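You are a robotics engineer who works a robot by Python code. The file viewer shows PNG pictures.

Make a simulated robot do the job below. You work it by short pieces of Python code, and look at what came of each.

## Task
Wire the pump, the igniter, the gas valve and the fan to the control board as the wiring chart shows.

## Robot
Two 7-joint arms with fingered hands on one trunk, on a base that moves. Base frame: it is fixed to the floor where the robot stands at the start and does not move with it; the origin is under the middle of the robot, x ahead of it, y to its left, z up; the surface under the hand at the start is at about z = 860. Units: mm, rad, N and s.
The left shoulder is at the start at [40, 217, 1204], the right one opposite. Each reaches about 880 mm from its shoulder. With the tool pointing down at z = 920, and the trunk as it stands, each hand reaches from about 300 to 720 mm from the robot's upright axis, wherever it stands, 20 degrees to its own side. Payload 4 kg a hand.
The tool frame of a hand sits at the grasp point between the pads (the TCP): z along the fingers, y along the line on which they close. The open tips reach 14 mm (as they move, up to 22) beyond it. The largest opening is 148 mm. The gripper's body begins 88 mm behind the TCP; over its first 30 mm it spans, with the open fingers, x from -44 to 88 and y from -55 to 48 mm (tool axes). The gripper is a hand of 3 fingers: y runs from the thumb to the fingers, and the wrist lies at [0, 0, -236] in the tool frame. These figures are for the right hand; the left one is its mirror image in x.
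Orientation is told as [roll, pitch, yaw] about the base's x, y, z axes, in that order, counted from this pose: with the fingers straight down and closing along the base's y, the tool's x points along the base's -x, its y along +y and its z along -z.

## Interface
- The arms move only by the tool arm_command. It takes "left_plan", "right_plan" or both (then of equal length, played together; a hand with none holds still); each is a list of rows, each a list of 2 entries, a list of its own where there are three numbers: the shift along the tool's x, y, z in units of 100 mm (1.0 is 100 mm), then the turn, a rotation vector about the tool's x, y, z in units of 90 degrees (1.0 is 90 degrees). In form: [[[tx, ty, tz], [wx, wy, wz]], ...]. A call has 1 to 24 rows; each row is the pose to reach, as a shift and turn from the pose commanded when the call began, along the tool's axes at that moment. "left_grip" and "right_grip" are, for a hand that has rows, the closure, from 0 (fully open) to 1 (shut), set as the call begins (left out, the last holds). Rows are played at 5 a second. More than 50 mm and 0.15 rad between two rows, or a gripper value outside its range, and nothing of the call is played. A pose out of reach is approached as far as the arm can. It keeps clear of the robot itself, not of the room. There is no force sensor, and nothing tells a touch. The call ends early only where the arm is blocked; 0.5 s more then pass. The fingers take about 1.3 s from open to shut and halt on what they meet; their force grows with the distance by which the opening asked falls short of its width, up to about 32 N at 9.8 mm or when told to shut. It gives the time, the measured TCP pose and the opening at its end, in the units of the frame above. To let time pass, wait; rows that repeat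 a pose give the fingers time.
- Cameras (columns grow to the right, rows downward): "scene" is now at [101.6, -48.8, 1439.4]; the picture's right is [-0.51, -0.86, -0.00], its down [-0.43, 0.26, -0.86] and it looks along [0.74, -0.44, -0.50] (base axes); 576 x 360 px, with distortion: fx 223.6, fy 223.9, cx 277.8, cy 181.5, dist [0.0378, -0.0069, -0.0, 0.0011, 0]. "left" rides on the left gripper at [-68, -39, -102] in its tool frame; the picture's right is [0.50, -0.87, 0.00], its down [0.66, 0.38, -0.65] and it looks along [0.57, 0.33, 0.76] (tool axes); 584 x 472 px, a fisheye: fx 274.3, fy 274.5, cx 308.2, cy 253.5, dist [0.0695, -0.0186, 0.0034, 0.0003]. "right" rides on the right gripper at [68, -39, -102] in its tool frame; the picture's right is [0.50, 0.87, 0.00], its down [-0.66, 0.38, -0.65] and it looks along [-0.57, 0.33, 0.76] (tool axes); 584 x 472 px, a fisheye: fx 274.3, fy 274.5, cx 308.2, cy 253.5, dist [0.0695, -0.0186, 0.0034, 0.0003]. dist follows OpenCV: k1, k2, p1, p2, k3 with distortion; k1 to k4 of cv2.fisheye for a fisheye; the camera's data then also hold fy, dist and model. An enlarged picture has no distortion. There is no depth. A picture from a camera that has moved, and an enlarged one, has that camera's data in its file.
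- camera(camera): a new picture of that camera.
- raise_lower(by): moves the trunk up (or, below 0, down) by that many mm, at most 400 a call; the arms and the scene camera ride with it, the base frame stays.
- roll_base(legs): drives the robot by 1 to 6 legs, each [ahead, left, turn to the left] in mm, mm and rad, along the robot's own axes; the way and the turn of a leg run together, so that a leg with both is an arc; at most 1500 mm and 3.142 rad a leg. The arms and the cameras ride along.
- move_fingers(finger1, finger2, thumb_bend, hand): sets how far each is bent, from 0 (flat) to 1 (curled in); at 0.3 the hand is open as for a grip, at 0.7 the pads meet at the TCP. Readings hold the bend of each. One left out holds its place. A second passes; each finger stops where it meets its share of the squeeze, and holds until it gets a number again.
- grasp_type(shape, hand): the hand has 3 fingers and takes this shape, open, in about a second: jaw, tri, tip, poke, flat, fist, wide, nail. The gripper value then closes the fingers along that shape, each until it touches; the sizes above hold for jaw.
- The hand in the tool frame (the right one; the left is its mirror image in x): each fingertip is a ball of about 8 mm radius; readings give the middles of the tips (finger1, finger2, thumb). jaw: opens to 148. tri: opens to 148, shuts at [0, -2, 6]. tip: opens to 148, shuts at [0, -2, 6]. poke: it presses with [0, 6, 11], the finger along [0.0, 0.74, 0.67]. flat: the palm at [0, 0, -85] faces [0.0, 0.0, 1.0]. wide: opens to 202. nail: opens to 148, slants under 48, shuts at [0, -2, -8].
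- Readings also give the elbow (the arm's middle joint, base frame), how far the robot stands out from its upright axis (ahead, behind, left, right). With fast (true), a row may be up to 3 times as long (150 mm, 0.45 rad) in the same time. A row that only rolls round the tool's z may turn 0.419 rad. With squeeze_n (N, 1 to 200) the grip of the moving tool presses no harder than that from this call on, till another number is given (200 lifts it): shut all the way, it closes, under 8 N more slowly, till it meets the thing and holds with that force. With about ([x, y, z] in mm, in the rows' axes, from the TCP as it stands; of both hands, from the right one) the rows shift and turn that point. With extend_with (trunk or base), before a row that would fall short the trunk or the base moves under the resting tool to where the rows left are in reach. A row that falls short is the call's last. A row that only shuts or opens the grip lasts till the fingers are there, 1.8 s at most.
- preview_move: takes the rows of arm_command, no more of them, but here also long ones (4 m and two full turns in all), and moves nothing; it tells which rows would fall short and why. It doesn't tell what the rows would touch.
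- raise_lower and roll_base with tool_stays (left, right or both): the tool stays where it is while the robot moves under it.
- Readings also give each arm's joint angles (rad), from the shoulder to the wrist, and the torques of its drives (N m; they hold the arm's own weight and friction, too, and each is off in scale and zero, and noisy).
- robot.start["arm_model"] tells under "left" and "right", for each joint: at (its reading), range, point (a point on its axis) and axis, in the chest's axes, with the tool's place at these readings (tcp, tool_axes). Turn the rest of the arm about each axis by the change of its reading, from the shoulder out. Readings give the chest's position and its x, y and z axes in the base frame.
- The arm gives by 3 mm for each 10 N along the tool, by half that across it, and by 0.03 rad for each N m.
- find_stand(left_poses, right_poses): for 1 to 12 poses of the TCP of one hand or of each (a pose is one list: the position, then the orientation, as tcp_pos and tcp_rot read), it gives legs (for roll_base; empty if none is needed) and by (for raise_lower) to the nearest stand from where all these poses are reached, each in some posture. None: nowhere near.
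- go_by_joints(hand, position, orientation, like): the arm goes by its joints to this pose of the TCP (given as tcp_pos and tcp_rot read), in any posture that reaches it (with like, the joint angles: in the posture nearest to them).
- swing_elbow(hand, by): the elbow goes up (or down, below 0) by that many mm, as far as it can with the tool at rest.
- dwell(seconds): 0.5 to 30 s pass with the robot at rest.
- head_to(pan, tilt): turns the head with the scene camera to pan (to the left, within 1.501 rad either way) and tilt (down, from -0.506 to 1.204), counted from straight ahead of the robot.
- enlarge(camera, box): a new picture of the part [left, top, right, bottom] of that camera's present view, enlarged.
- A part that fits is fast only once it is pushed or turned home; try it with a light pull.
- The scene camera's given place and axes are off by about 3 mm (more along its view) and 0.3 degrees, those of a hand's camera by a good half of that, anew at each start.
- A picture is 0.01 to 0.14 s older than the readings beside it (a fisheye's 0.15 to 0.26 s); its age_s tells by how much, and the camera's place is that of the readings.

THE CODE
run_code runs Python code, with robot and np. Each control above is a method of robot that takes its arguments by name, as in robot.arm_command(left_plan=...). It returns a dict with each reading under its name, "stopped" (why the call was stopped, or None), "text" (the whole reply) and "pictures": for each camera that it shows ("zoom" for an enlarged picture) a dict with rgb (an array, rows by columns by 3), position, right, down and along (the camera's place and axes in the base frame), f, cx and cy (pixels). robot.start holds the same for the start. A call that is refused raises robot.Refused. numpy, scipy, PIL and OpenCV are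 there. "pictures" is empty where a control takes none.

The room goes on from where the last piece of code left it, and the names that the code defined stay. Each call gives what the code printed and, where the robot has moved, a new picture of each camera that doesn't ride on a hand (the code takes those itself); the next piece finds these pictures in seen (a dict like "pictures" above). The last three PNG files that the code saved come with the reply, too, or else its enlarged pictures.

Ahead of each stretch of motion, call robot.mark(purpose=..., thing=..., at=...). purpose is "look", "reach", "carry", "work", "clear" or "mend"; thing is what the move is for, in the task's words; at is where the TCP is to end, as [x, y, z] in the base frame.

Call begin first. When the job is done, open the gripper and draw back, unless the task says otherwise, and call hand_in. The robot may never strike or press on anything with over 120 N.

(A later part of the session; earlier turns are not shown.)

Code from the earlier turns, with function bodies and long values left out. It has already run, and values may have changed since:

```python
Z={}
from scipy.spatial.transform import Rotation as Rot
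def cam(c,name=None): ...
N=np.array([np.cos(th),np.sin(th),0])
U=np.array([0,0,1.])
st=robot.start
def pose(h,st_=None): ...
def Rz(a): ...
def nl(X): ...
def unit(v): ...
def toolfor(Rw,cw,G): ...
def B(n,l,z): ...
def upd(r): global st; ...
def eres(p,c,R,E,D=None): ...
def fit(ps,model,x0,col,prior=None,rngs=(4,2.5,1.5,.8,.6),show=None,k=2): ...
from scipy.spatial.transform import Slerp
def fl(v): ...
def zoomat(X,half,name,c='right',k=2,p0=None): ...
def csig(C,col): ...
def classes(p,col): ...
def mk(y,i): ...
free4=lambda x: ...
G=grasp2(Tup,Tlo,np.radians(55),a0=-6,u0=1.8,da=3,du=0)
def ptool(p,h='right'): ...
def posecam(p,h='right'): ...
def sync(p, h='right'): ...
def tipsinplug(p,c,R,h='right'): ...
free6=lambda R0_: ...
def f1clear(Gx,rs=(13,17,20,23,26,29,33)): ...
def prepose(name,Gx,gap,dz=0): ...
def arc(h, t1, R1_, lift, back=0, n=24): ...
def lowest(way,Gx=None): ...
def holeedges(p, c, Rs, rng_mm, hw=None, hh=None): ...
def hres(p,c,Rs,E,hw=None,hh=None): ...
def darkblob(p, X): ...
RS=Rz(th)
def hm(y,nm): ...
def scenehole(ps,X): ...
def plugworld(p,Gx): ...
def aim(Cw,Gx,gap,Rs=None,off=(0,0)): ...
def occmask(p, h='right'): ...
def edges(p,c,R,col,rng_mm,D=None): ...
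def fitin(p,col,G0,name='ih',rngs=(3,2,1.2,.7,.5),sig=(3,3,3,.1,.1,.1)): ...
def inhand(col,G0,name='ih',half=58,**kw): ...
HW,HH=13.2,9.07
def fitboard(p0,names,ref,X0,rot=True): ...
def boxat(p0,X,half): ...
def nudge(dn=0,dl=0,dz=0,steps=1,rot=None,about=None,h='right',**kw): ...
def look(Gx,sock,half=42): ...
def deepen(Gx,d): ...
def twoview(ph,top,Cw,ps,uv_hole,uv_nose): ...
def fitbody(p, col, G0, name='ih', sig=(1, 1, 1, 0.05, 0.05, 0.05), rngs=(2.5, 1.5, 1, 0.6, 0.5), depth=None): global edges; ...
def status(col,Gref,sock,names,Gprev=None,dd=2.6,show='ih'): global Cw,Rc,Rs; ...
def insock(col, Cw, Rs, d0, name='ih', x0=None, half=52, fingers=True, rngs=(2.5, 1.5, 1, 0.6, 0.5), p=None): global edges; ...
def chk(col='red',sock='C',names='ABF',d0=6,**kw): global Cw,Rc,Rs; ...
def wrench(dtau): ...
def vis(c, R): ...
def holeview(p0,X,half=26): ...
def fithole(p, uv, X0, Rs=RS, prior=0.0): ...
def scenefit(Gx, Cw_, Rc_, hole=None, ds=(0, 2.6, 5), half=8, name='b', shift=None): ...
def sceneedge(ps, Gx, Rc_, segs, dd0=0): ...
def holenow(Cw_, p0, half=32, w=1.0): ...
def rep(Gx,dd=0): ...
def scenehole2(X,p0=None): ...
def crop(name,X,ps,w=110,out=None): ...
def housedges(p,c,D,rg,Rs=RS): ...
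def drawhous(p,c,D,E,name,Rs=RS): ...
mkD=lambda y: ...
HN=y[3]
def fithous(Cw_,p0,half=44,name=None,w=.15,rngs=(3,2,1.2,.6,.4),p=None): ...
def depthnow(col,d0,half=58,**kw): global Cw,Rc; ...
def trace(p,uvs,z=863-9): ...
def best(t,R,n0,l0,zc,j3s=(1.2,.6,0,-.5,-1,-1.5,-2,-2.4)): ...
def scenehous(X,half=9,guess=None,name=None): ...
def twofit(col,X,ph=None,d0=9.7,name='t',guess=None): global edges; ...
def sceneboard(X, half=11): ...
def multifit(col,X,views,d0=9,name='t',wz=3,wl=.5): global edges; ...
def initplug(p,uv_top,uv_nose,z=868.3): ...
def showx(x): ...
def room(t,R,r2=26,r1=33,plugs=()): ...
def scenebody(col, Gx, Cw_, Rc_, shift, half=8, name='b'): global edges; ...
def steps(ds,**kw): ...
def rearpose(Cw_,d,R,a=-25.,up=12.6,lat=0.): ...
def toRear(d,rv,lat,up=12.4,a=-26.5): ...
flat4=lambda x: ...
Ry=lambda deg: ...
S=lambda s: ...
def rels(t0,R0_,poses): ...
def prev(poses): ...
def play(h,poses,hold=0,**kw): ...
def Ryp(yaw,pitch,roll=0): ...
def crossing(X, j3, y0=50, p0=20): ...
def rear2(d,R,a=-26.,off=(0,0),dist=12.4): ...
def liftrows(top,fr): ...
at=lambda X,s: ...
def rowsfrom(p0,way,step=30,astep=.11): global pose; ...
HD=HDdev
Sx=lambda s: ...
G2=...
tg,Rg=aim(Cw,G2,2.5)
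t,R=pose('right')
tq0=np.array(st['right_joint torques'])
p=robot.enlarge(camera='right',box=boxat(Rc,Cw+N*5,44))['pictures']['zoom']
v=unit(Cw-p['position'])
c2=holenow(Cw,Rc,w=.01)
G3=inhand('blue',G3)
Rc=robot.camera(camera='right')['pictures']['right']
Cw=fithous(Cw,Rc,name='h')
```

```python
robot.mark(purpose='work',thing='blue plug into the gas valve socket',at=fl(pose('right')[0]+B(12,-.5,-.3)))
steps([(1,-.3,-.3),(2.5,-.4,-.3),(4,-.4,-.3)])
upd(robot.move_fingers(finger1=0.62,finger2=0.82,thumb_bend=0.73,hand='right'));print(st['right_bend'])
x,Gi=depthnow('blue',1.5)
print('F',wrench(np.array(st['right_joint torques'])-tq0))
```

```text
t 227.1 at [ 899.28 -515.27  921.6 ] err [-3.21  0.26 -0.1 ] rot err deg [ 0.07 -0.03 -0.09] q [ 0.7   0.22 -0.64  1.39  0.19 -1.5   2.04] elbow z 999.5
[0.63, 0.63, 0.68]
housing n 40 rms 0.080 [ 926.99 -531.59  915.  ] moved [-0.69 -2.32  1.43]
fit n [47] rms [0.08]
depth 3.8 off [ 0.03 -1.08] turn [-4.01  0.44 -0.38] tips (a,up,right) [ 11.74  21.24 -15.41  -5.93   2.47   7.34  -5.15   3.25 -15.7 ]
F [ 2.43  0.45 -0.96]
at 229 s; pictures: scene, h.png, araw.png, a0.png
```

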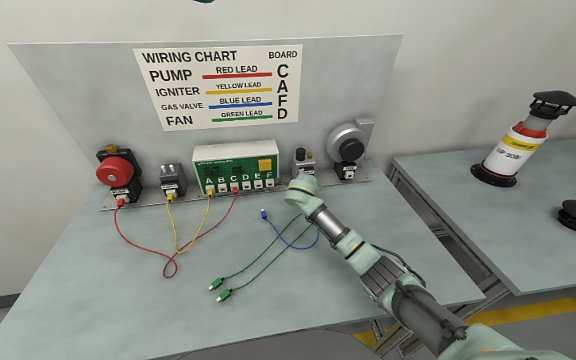

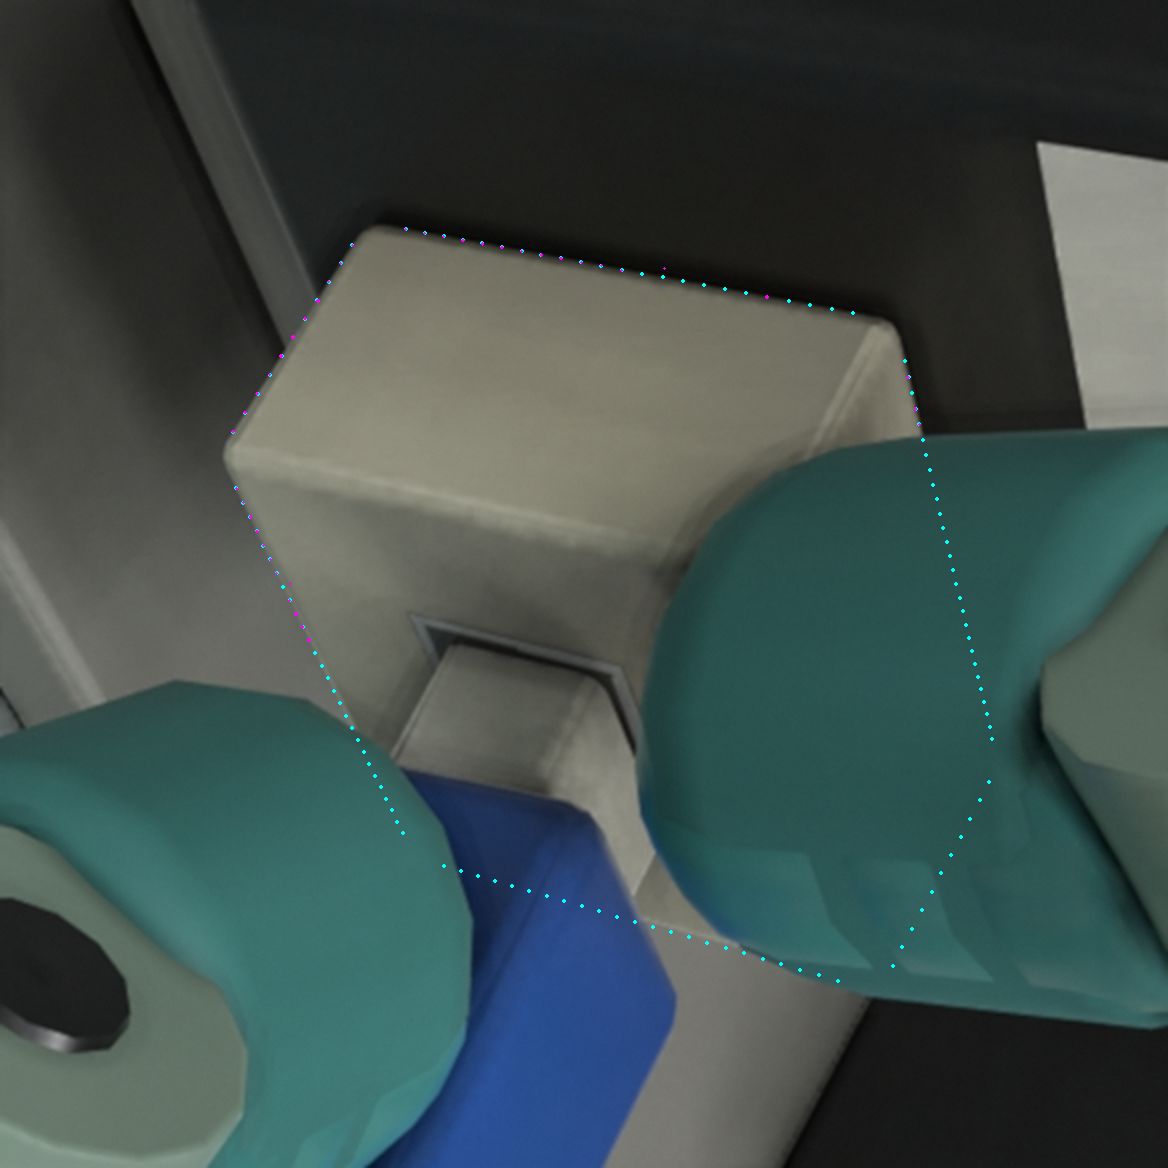

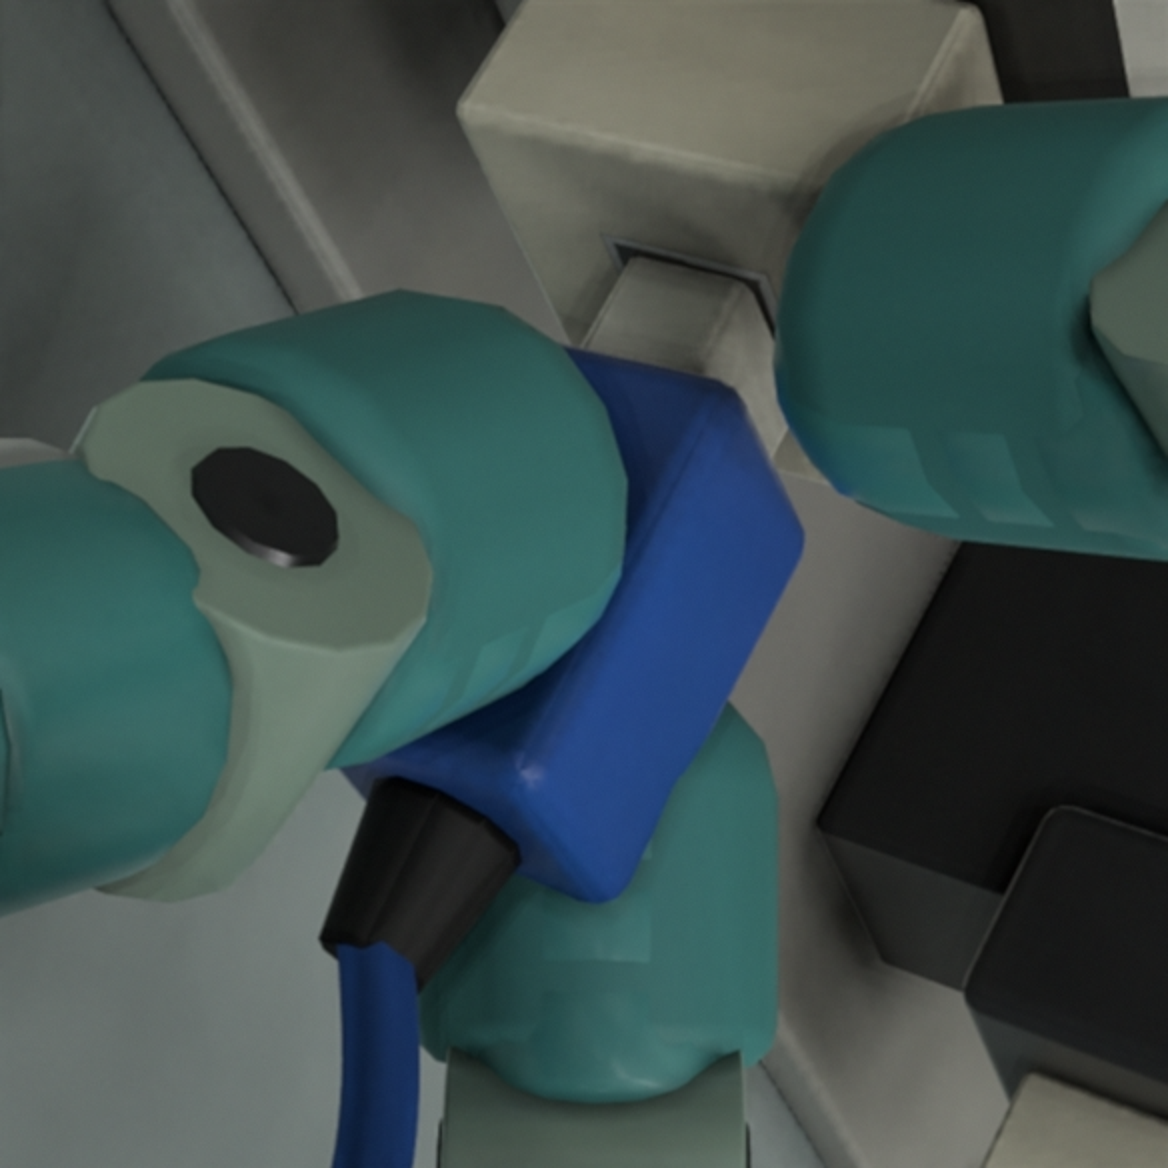

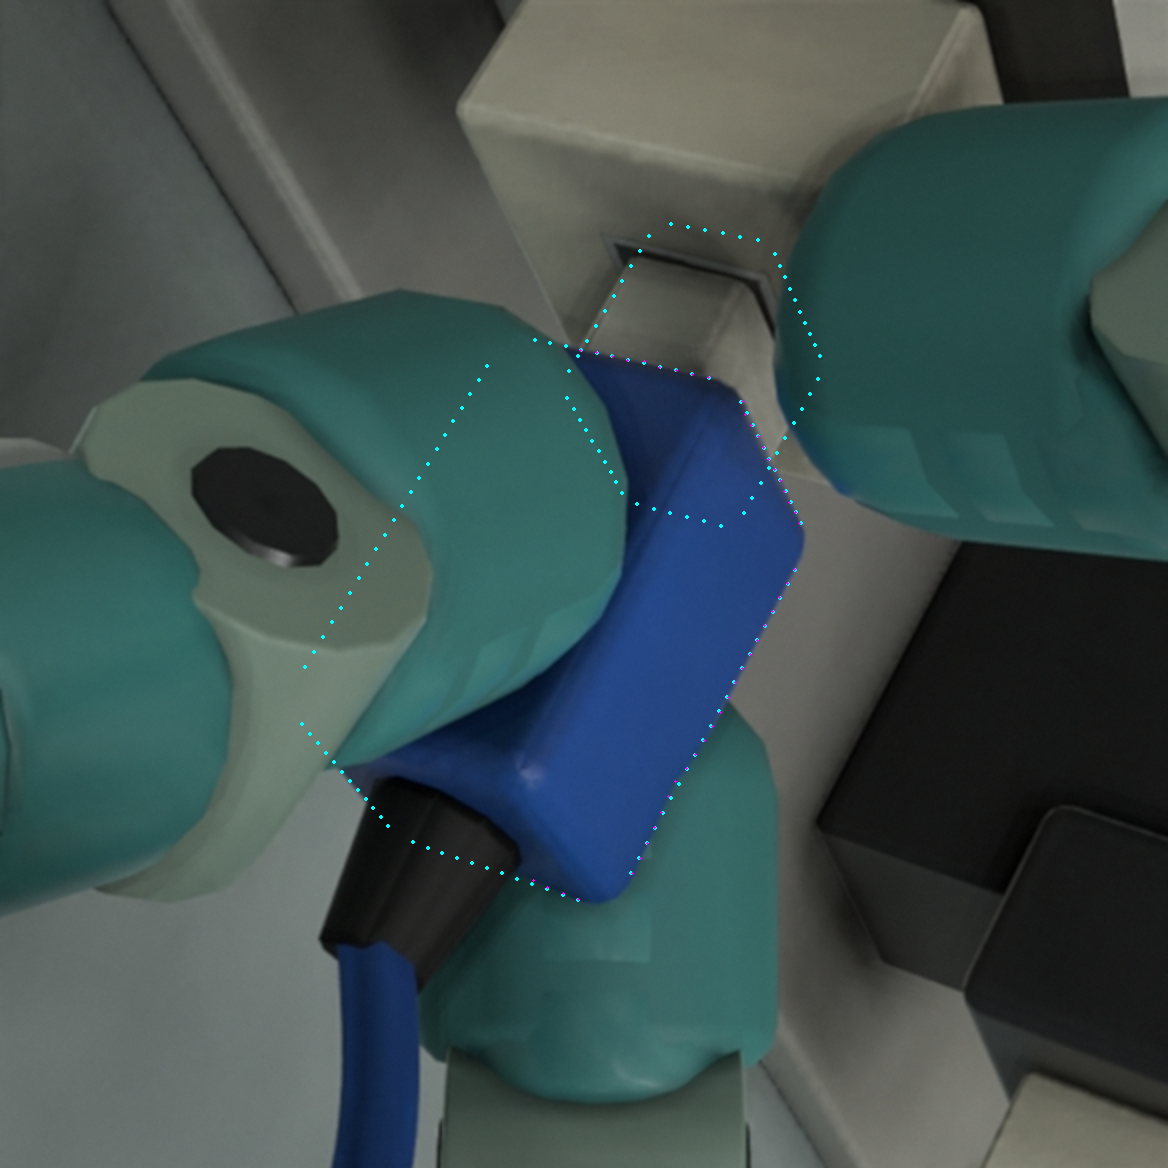

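```python
upd(robot.move_fingers(finger1=0.595,hand='right'));print(st['right_bend'])
steps([(2,0,0),(4,0,0),(6,0,0),(8,0,0)])
print('F',wrench(np.array(st['right_joint torques'])-tq0))
x,Gi=depthnow('blue',5)
```

```text
[0.59, 0.63, 0.68]
t 230.9 at [ 907.56 -516.47  921.  ] err [-1.97  0.65  0.2 ] rot err deg [ 0.04  0.15 -0.  ] q [ 0.72  0.21 -0.64  1.34  0.19 -1.48  2.04] elbow z 1007.2
F [ 5.04  0.54 -0.07]
housing n 50 rms 0.079 [ 927.69 -529.93  914.43] moved [ 0.7   1.66 -0.58]
fit n [46] rms [0.08]
depth 6.6 off [0.03 0.05] turn [-3.98  0.08 -2.09] tips (a,up,right) [ 18.52  26.66 -15.73  -2.75   0.86   7.89  -3.22   3.92 -15.94]
at 231 s; pictures: scene, h.png, araw.png, a0.png
```

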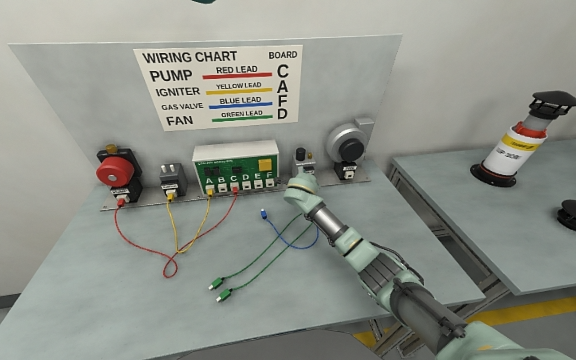

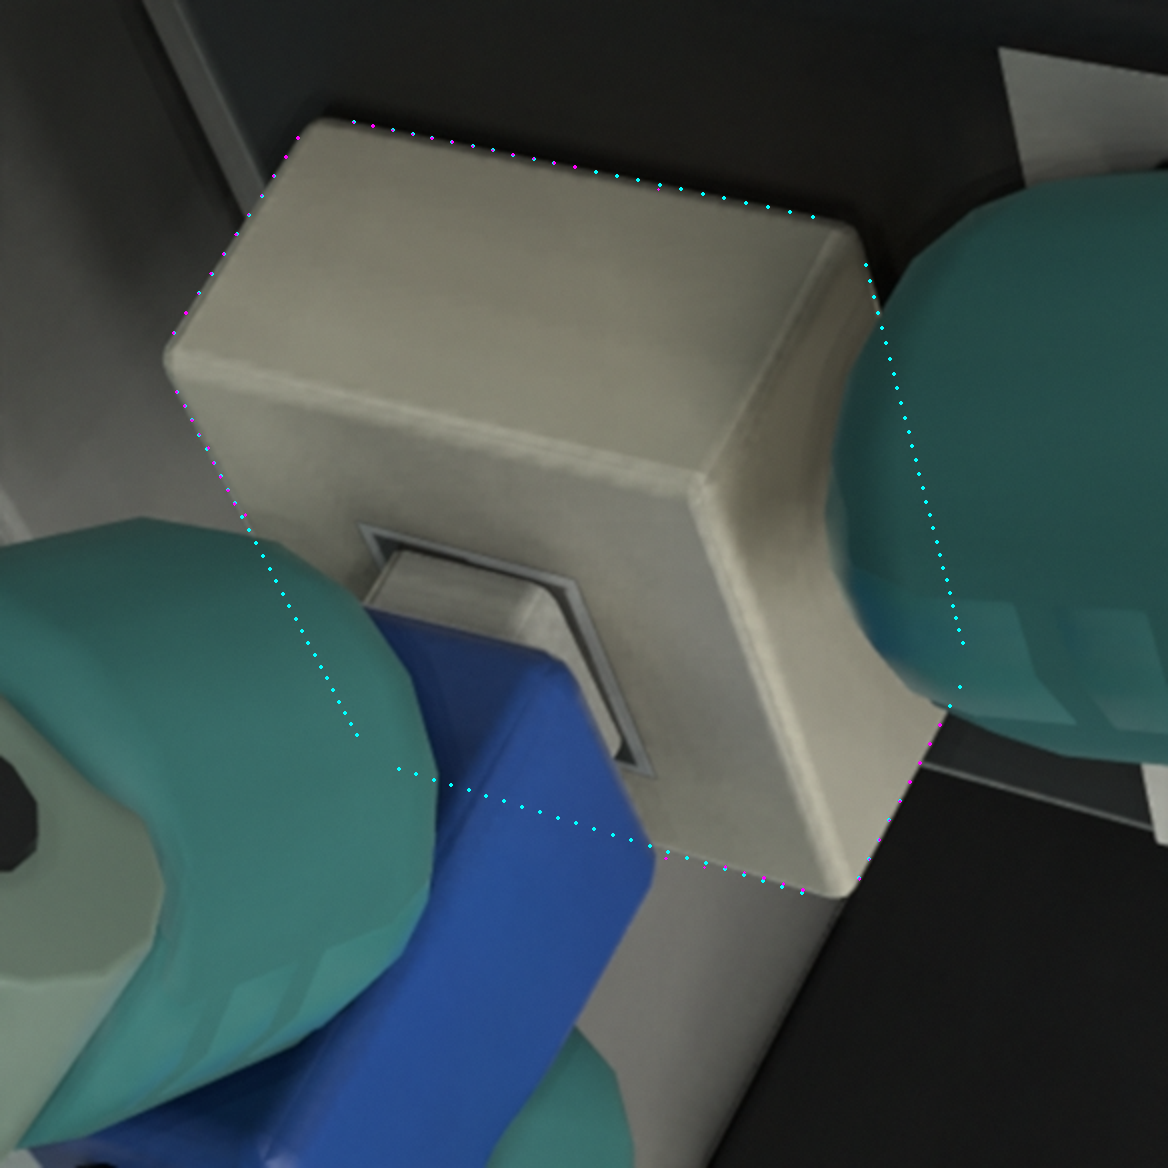

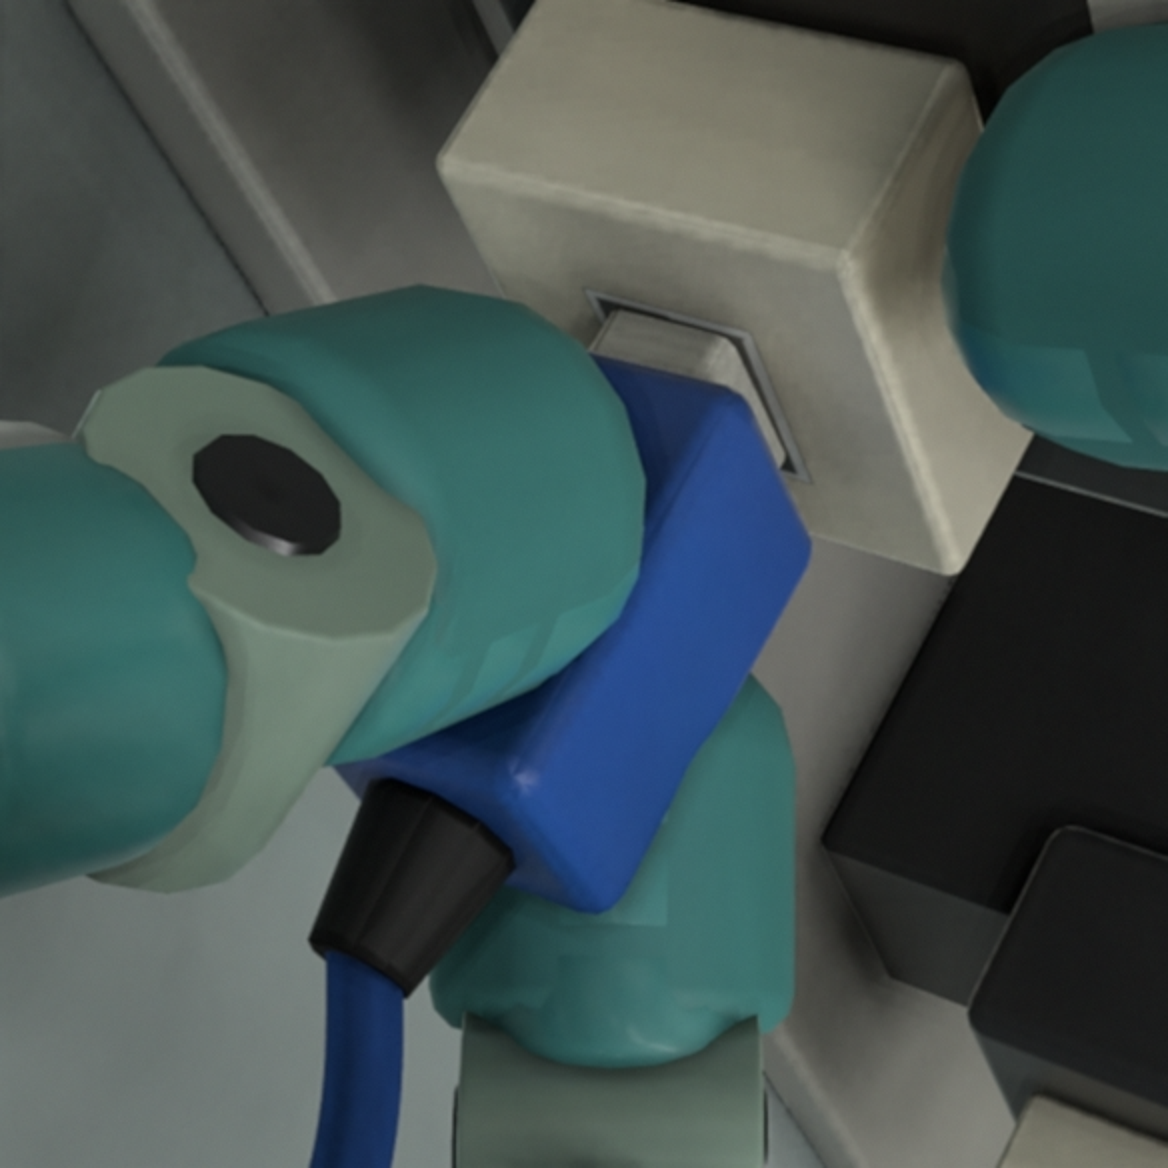

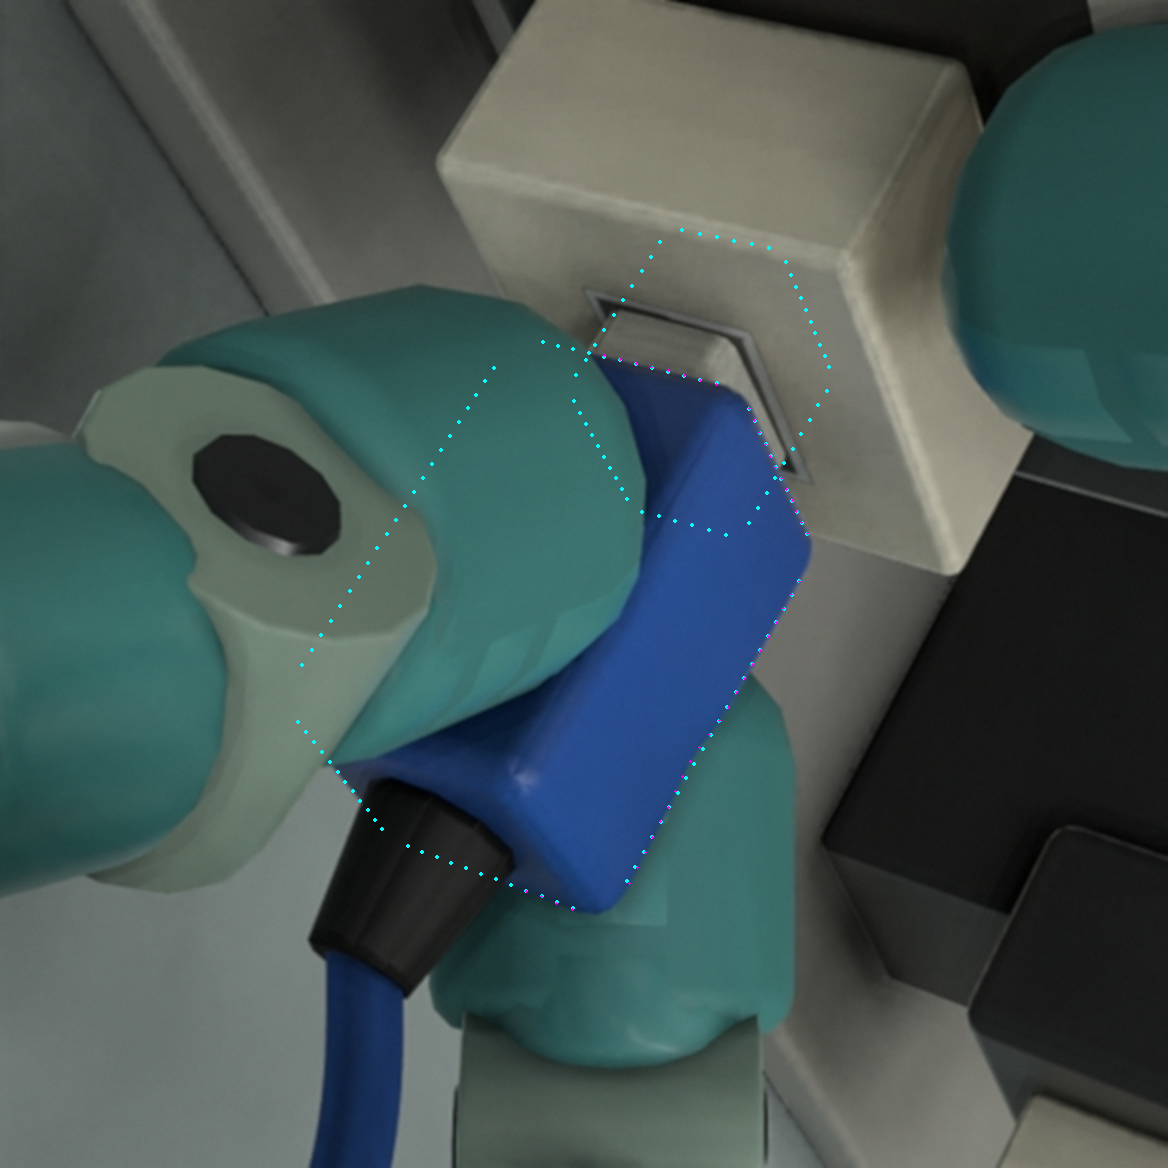

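```python
upd(robot.move_fingers(finger1=0.612,finger2=0.82,thumb_bend=0.74,hand='right'));print(st['right_bend'])
nudge(9,-.8,0,steps=4,rot=(2.5,0,0),about=Gi[1])
print('F',wrench(np.array(st['right_joint torques'])-tq0))
x,Gi=depthnow('blue',9)
```

```text
[0.61, 0.63, 0.72]
t 233.2 at [ 913.61 -515.29  922.1 ] err [-2.8   0.99  1.16] rot err deg [-0.05  0.32 -0.03] q [ 0.74  0.21 -0.63  1.32  0.22 -1.45  2.02] elbow z 1010.2
F [15.34 -1.82 -0.51]
housing n 32 rms 0.037 [ 928.2  -529.29  914.75] moved [0.5  0.65 0.32]
fit n [40] rms [0.1]
depth 10.0 off [-0.03  0.1 ] turn [-3.43  0.14 -1.39] tips (a,up,right) [ 19.01  24.17 -15.13  -2.16   1.71   6.3    1.26   4.3  -15.47]
at 233 s; pictures: scene, h.png, araw.png, a0.png
```

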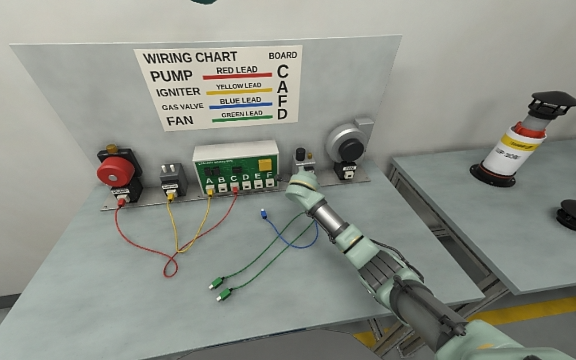

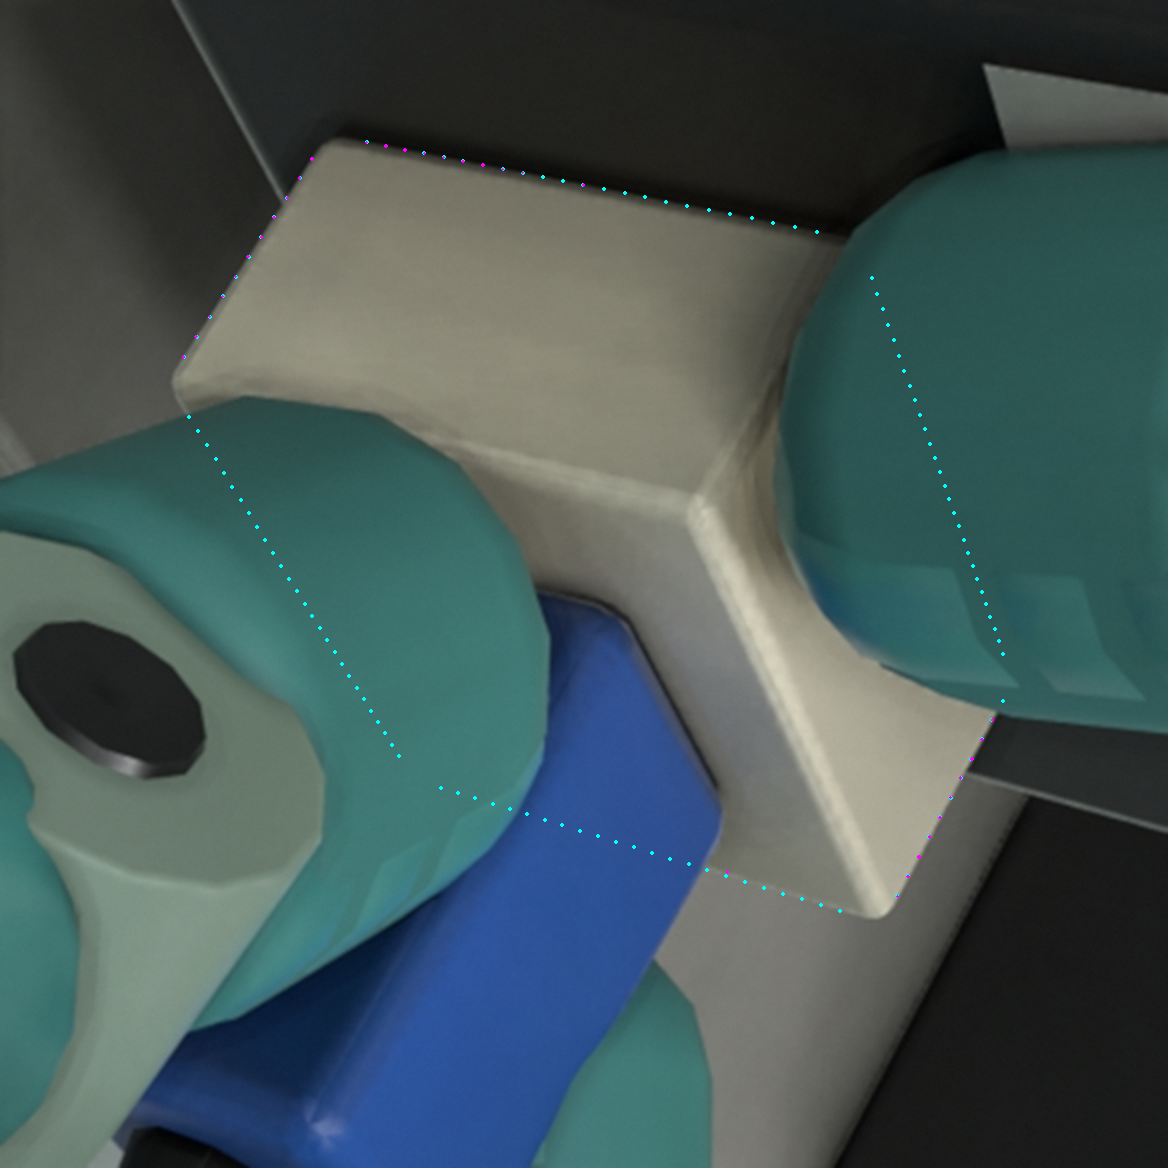

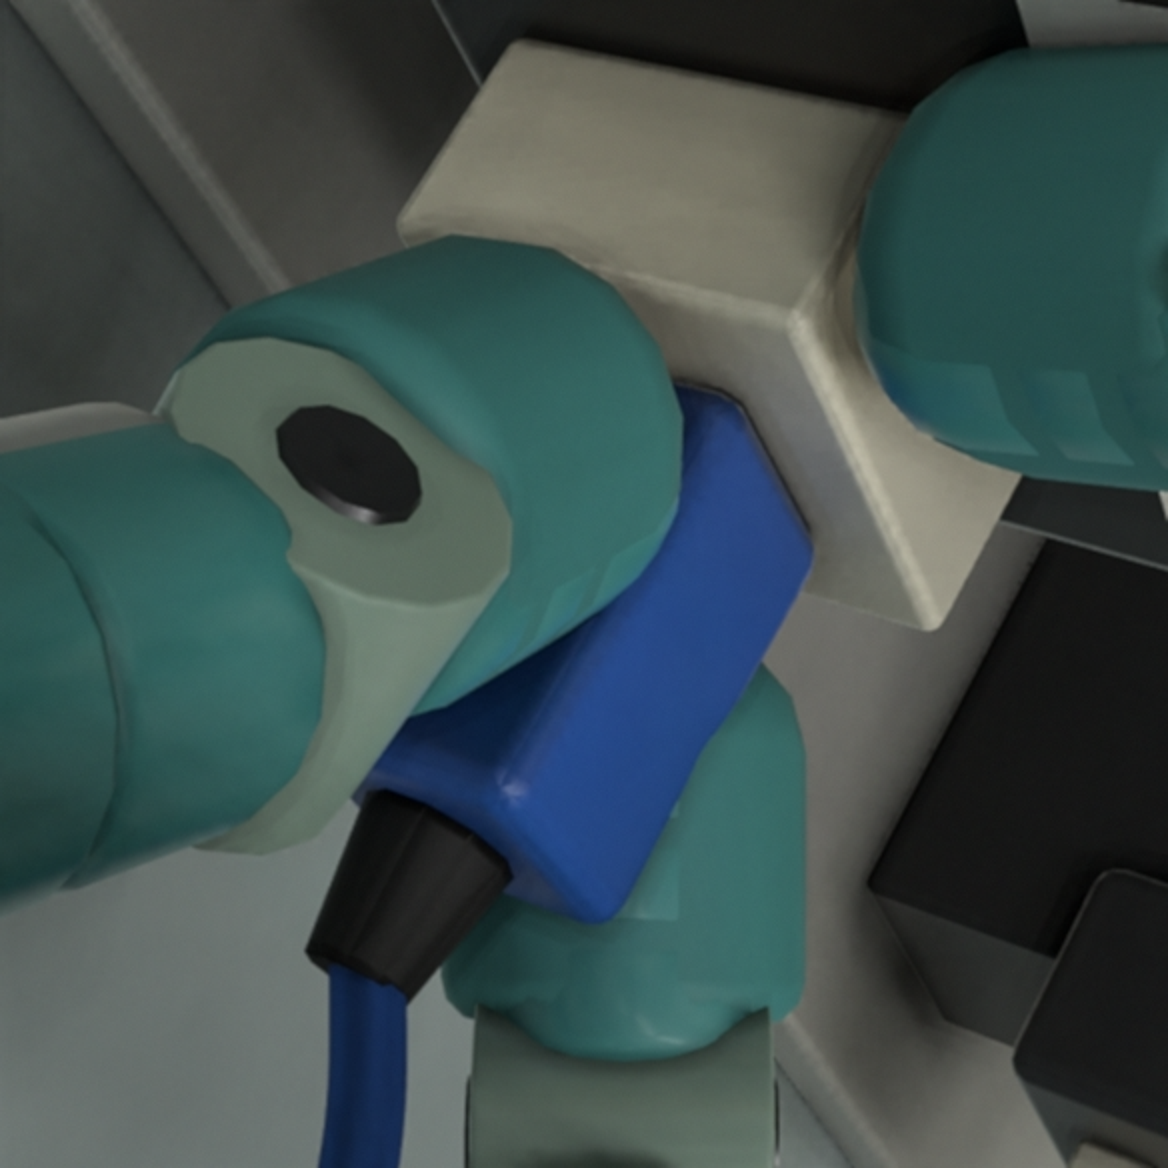

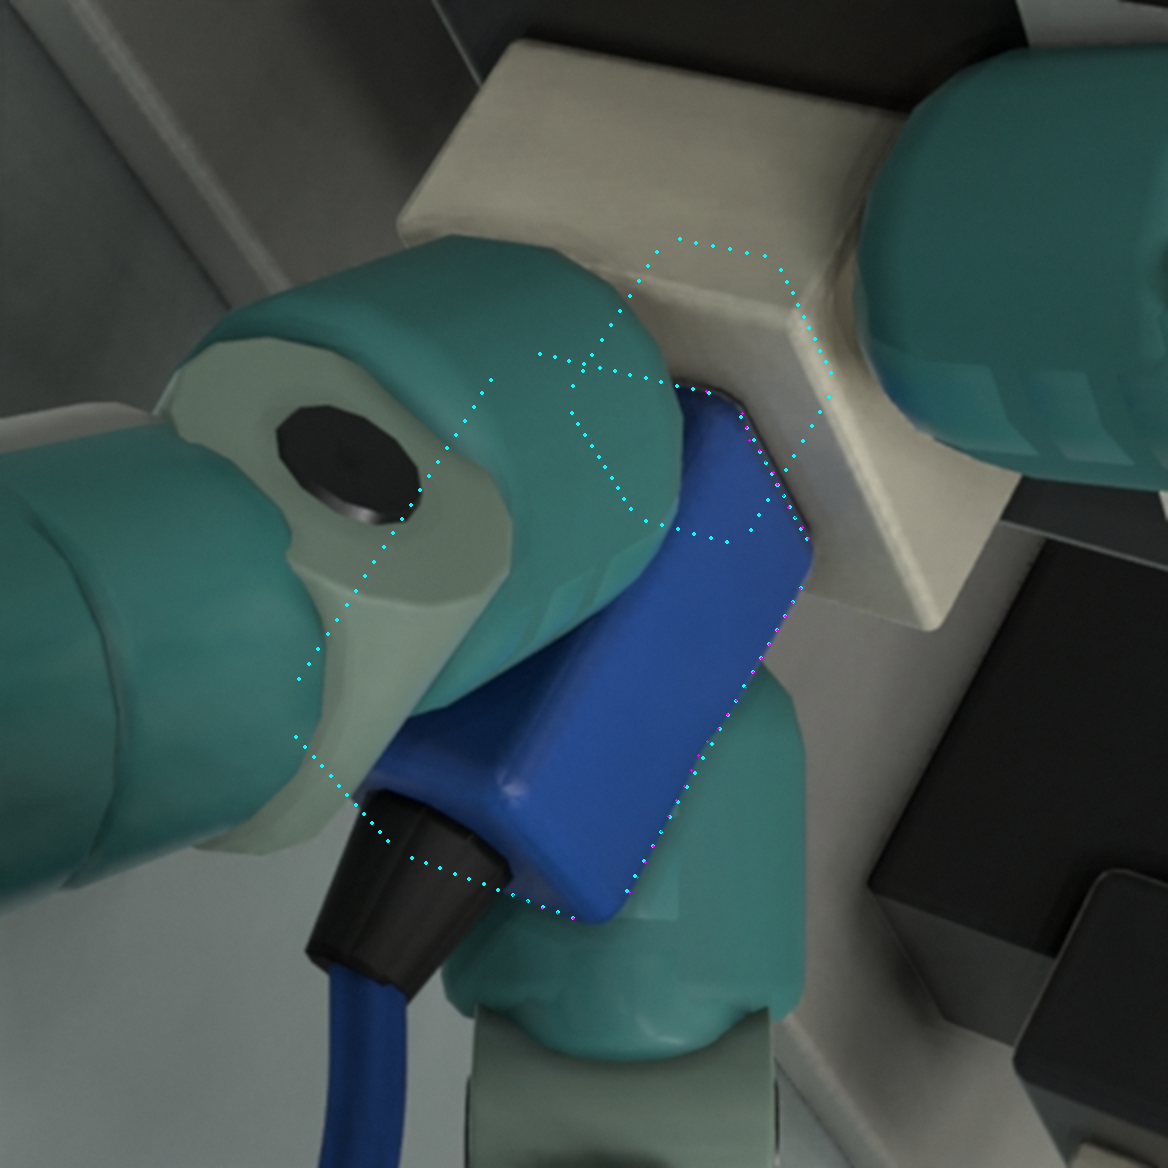

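```python
steps([(-3,0,0),(-6,0,0),(-8.5,0,0),(-10,0,0)])
print('F',wrench(np.array(st['right_joint torques'])-tq0))
x,Gi=depthnow('blue',9.8)
ps=cam('scene');pa=zoomat(B(810,-345,868),14,'b','scene',p0=ps)
```

```text
t 234.4 at [ 910.88 -516.25  922.2 ] err [ 7.27 -0.97  0.1 ] rot err deg [-0.16 -0.46  0.14] q [ 0.72  0.21 -0.62  1.36  0.21 -1.46  2.03] elbow z 1006.5
F [-3.67 -2.09  0.56]
housing n 33 rms 0.052 [ 927.19 -531.46  913.84] moved [-1.01 -2.17 -0.9 ]
fit n [43] rms [0.13]
depth 10.0 off [-0.06  0.19] turn [-4.35 -0.28 -1.4 ] tips (a,up,right) [ 18.    25.28 -13.16  -2.46   2.7    6.96  -0.12   2.79 -14.75]
at 234 s; pictures: scene, a0.png, scene.png, b.png
```

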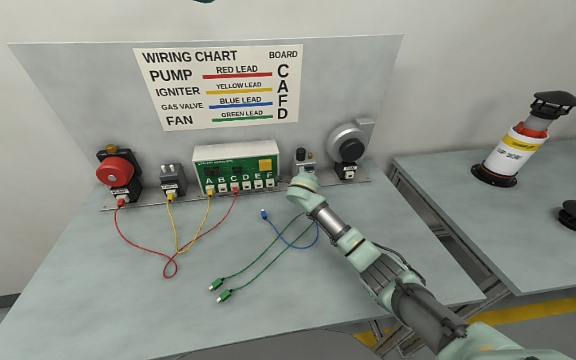

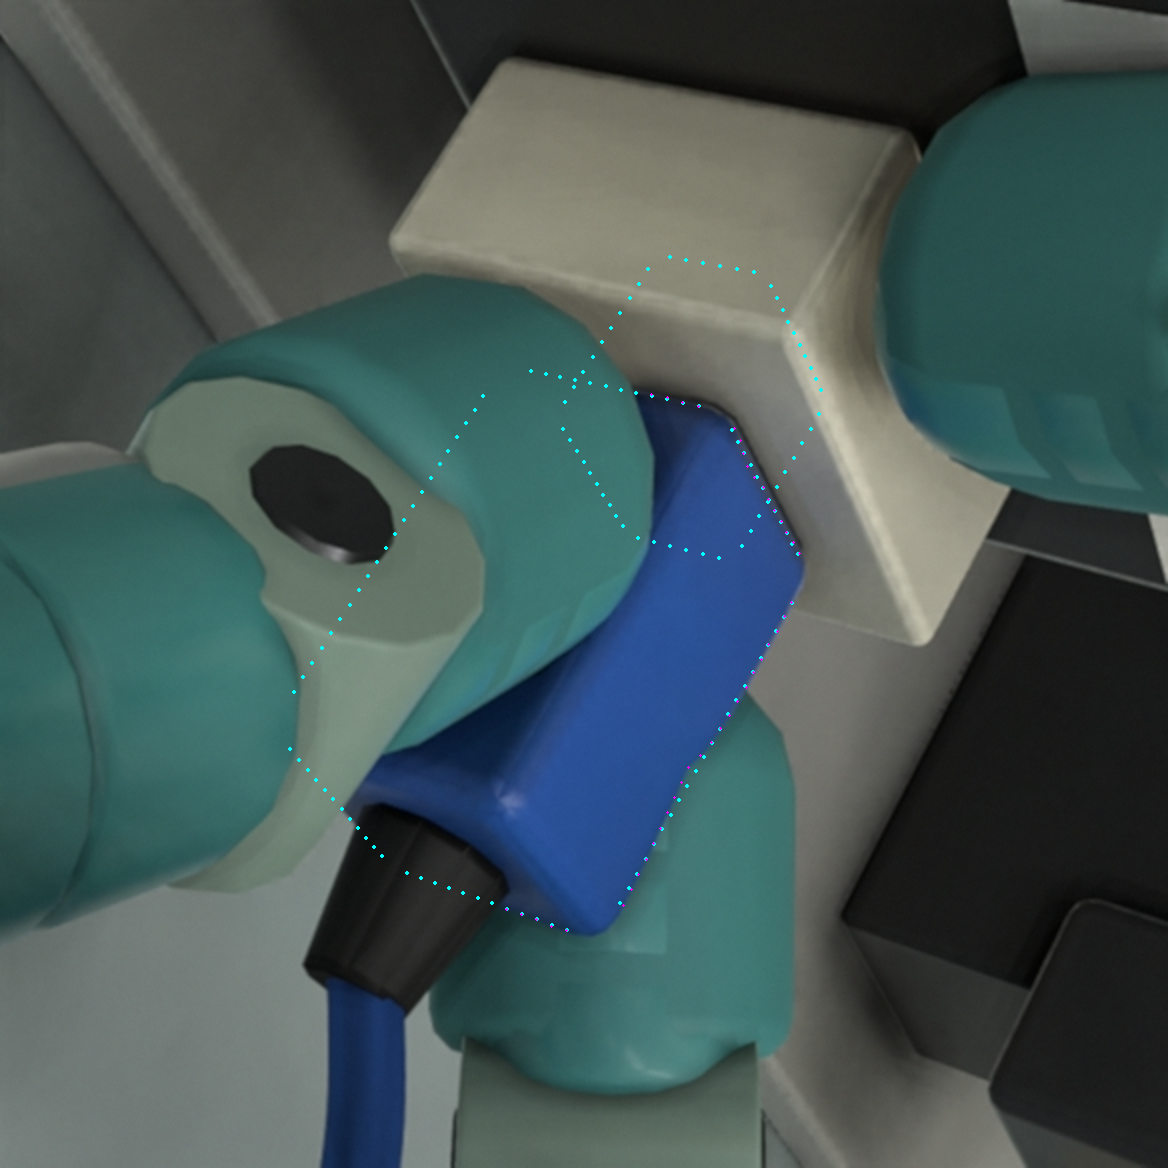

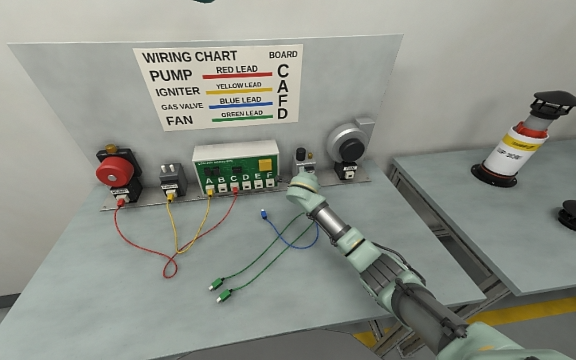

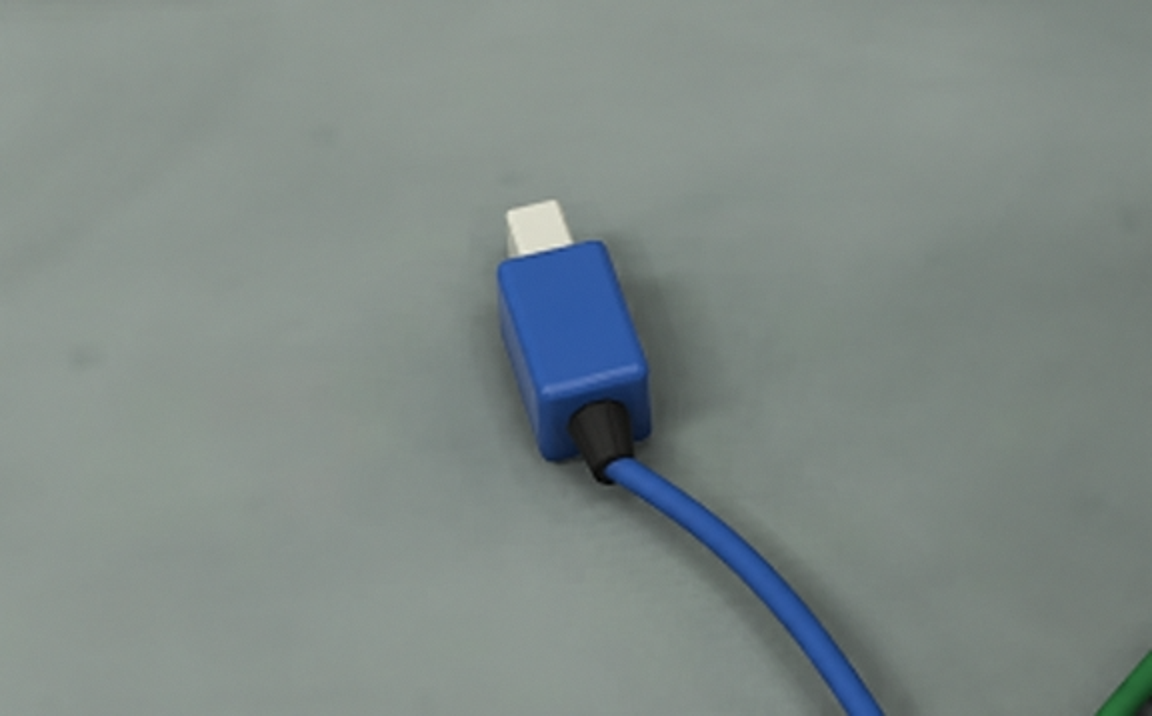

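```python
pb=Z['b'];x0=initplug(pb,(573,315),(538,225),z=867.4)
xb=fit([pb],free4,x0,'blue',prior=lambda y:[(y[2]-867.4)*2]);showx(xb)
cw=xb[:3]+B(8,0,1.3);Rw=Rz(xb[3]);tp,Rp=toolfor(Rw,cw+Rw[:,1]*1,G)
sync(Rc);t,R=pose('right');tv=tp+U*42-Rw[:,0]*50
sl=Slerp([0,1],Rot.from_matrix([R,Rp]));Sx=lambda s:sl(s).as_matrix()
w1=[(t+B(-4,1,3),R),(t+B(-12,1.5,14),R),(t+B(-28,3,32),R),(t+B(-52,12,44),Sx(.08))]
rows=w1+rowsfrom(w1[-1],[(t+B(-95,60,45),Sx(.45)),(tv+B(4,-35,18),Sx(.92)),(tv+B(0,-8,4),Rp)],step=34,astep=.14)+[(tv,Rp)]
print([nl(r_[0]).round().tolist() for r_ in rows])
if prev(rows):
    robot.mark(purpose='clear',thing='blue plug at the gas valve',at=fl(w1[-1][0]))
    upd(robot.move_fingers(finger2=0.56,thumb_bend=0.70,hand='right'));print(st['right_bend'],st['right_fingertips'])
    robot.mark(purpose='reach',thing='blue plug (second end)',at=fl(tv))
    play('right',rows)
    Rc=robot.camera(camera='right')['pictures']['right']
    p=zoomat(cw,50,'v','right',p0=Rc)
    pa=zoomat(B(915,-529,912),12,'b','scene')
```

```text
fit n [101] rms [0.16]
[ 812.39 -344.75  867.41] yaw 8.4
[[908.0, -517.0, 924.0], [900.0, -516.0, 935.0], [884.0, -515.0, 953.0], [860.0, -506.0, 965.0], [838.0, -481.0, 966.0], [817.0, -457.0, 966.0], [800.0, -430.0, 957.0], [784.0, -404.0, 947.0], [768.0, -377.0, 938.0], [763.0, -348.0, 923.0], [763.0, -340.0, 919.0]]
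every row is in reach
[0.61, 0.56, 0.7] [[21.9, 11.9, 4.9], [-28.3, 17.6, 6.4], [-0.3, -6.7, 6.2]]
t 238.6 at [ 764.28 -339.24  920.9 ] err [1.43 1.05 1.44] rot err deg [-0.19 -0.18 -0.01] q [ 0.46  0.13 -0.8   1.88  0.26 -1.72  2.  ] elbow z 941.4
at 239 s; pictures: scene, v.png, b.png
```

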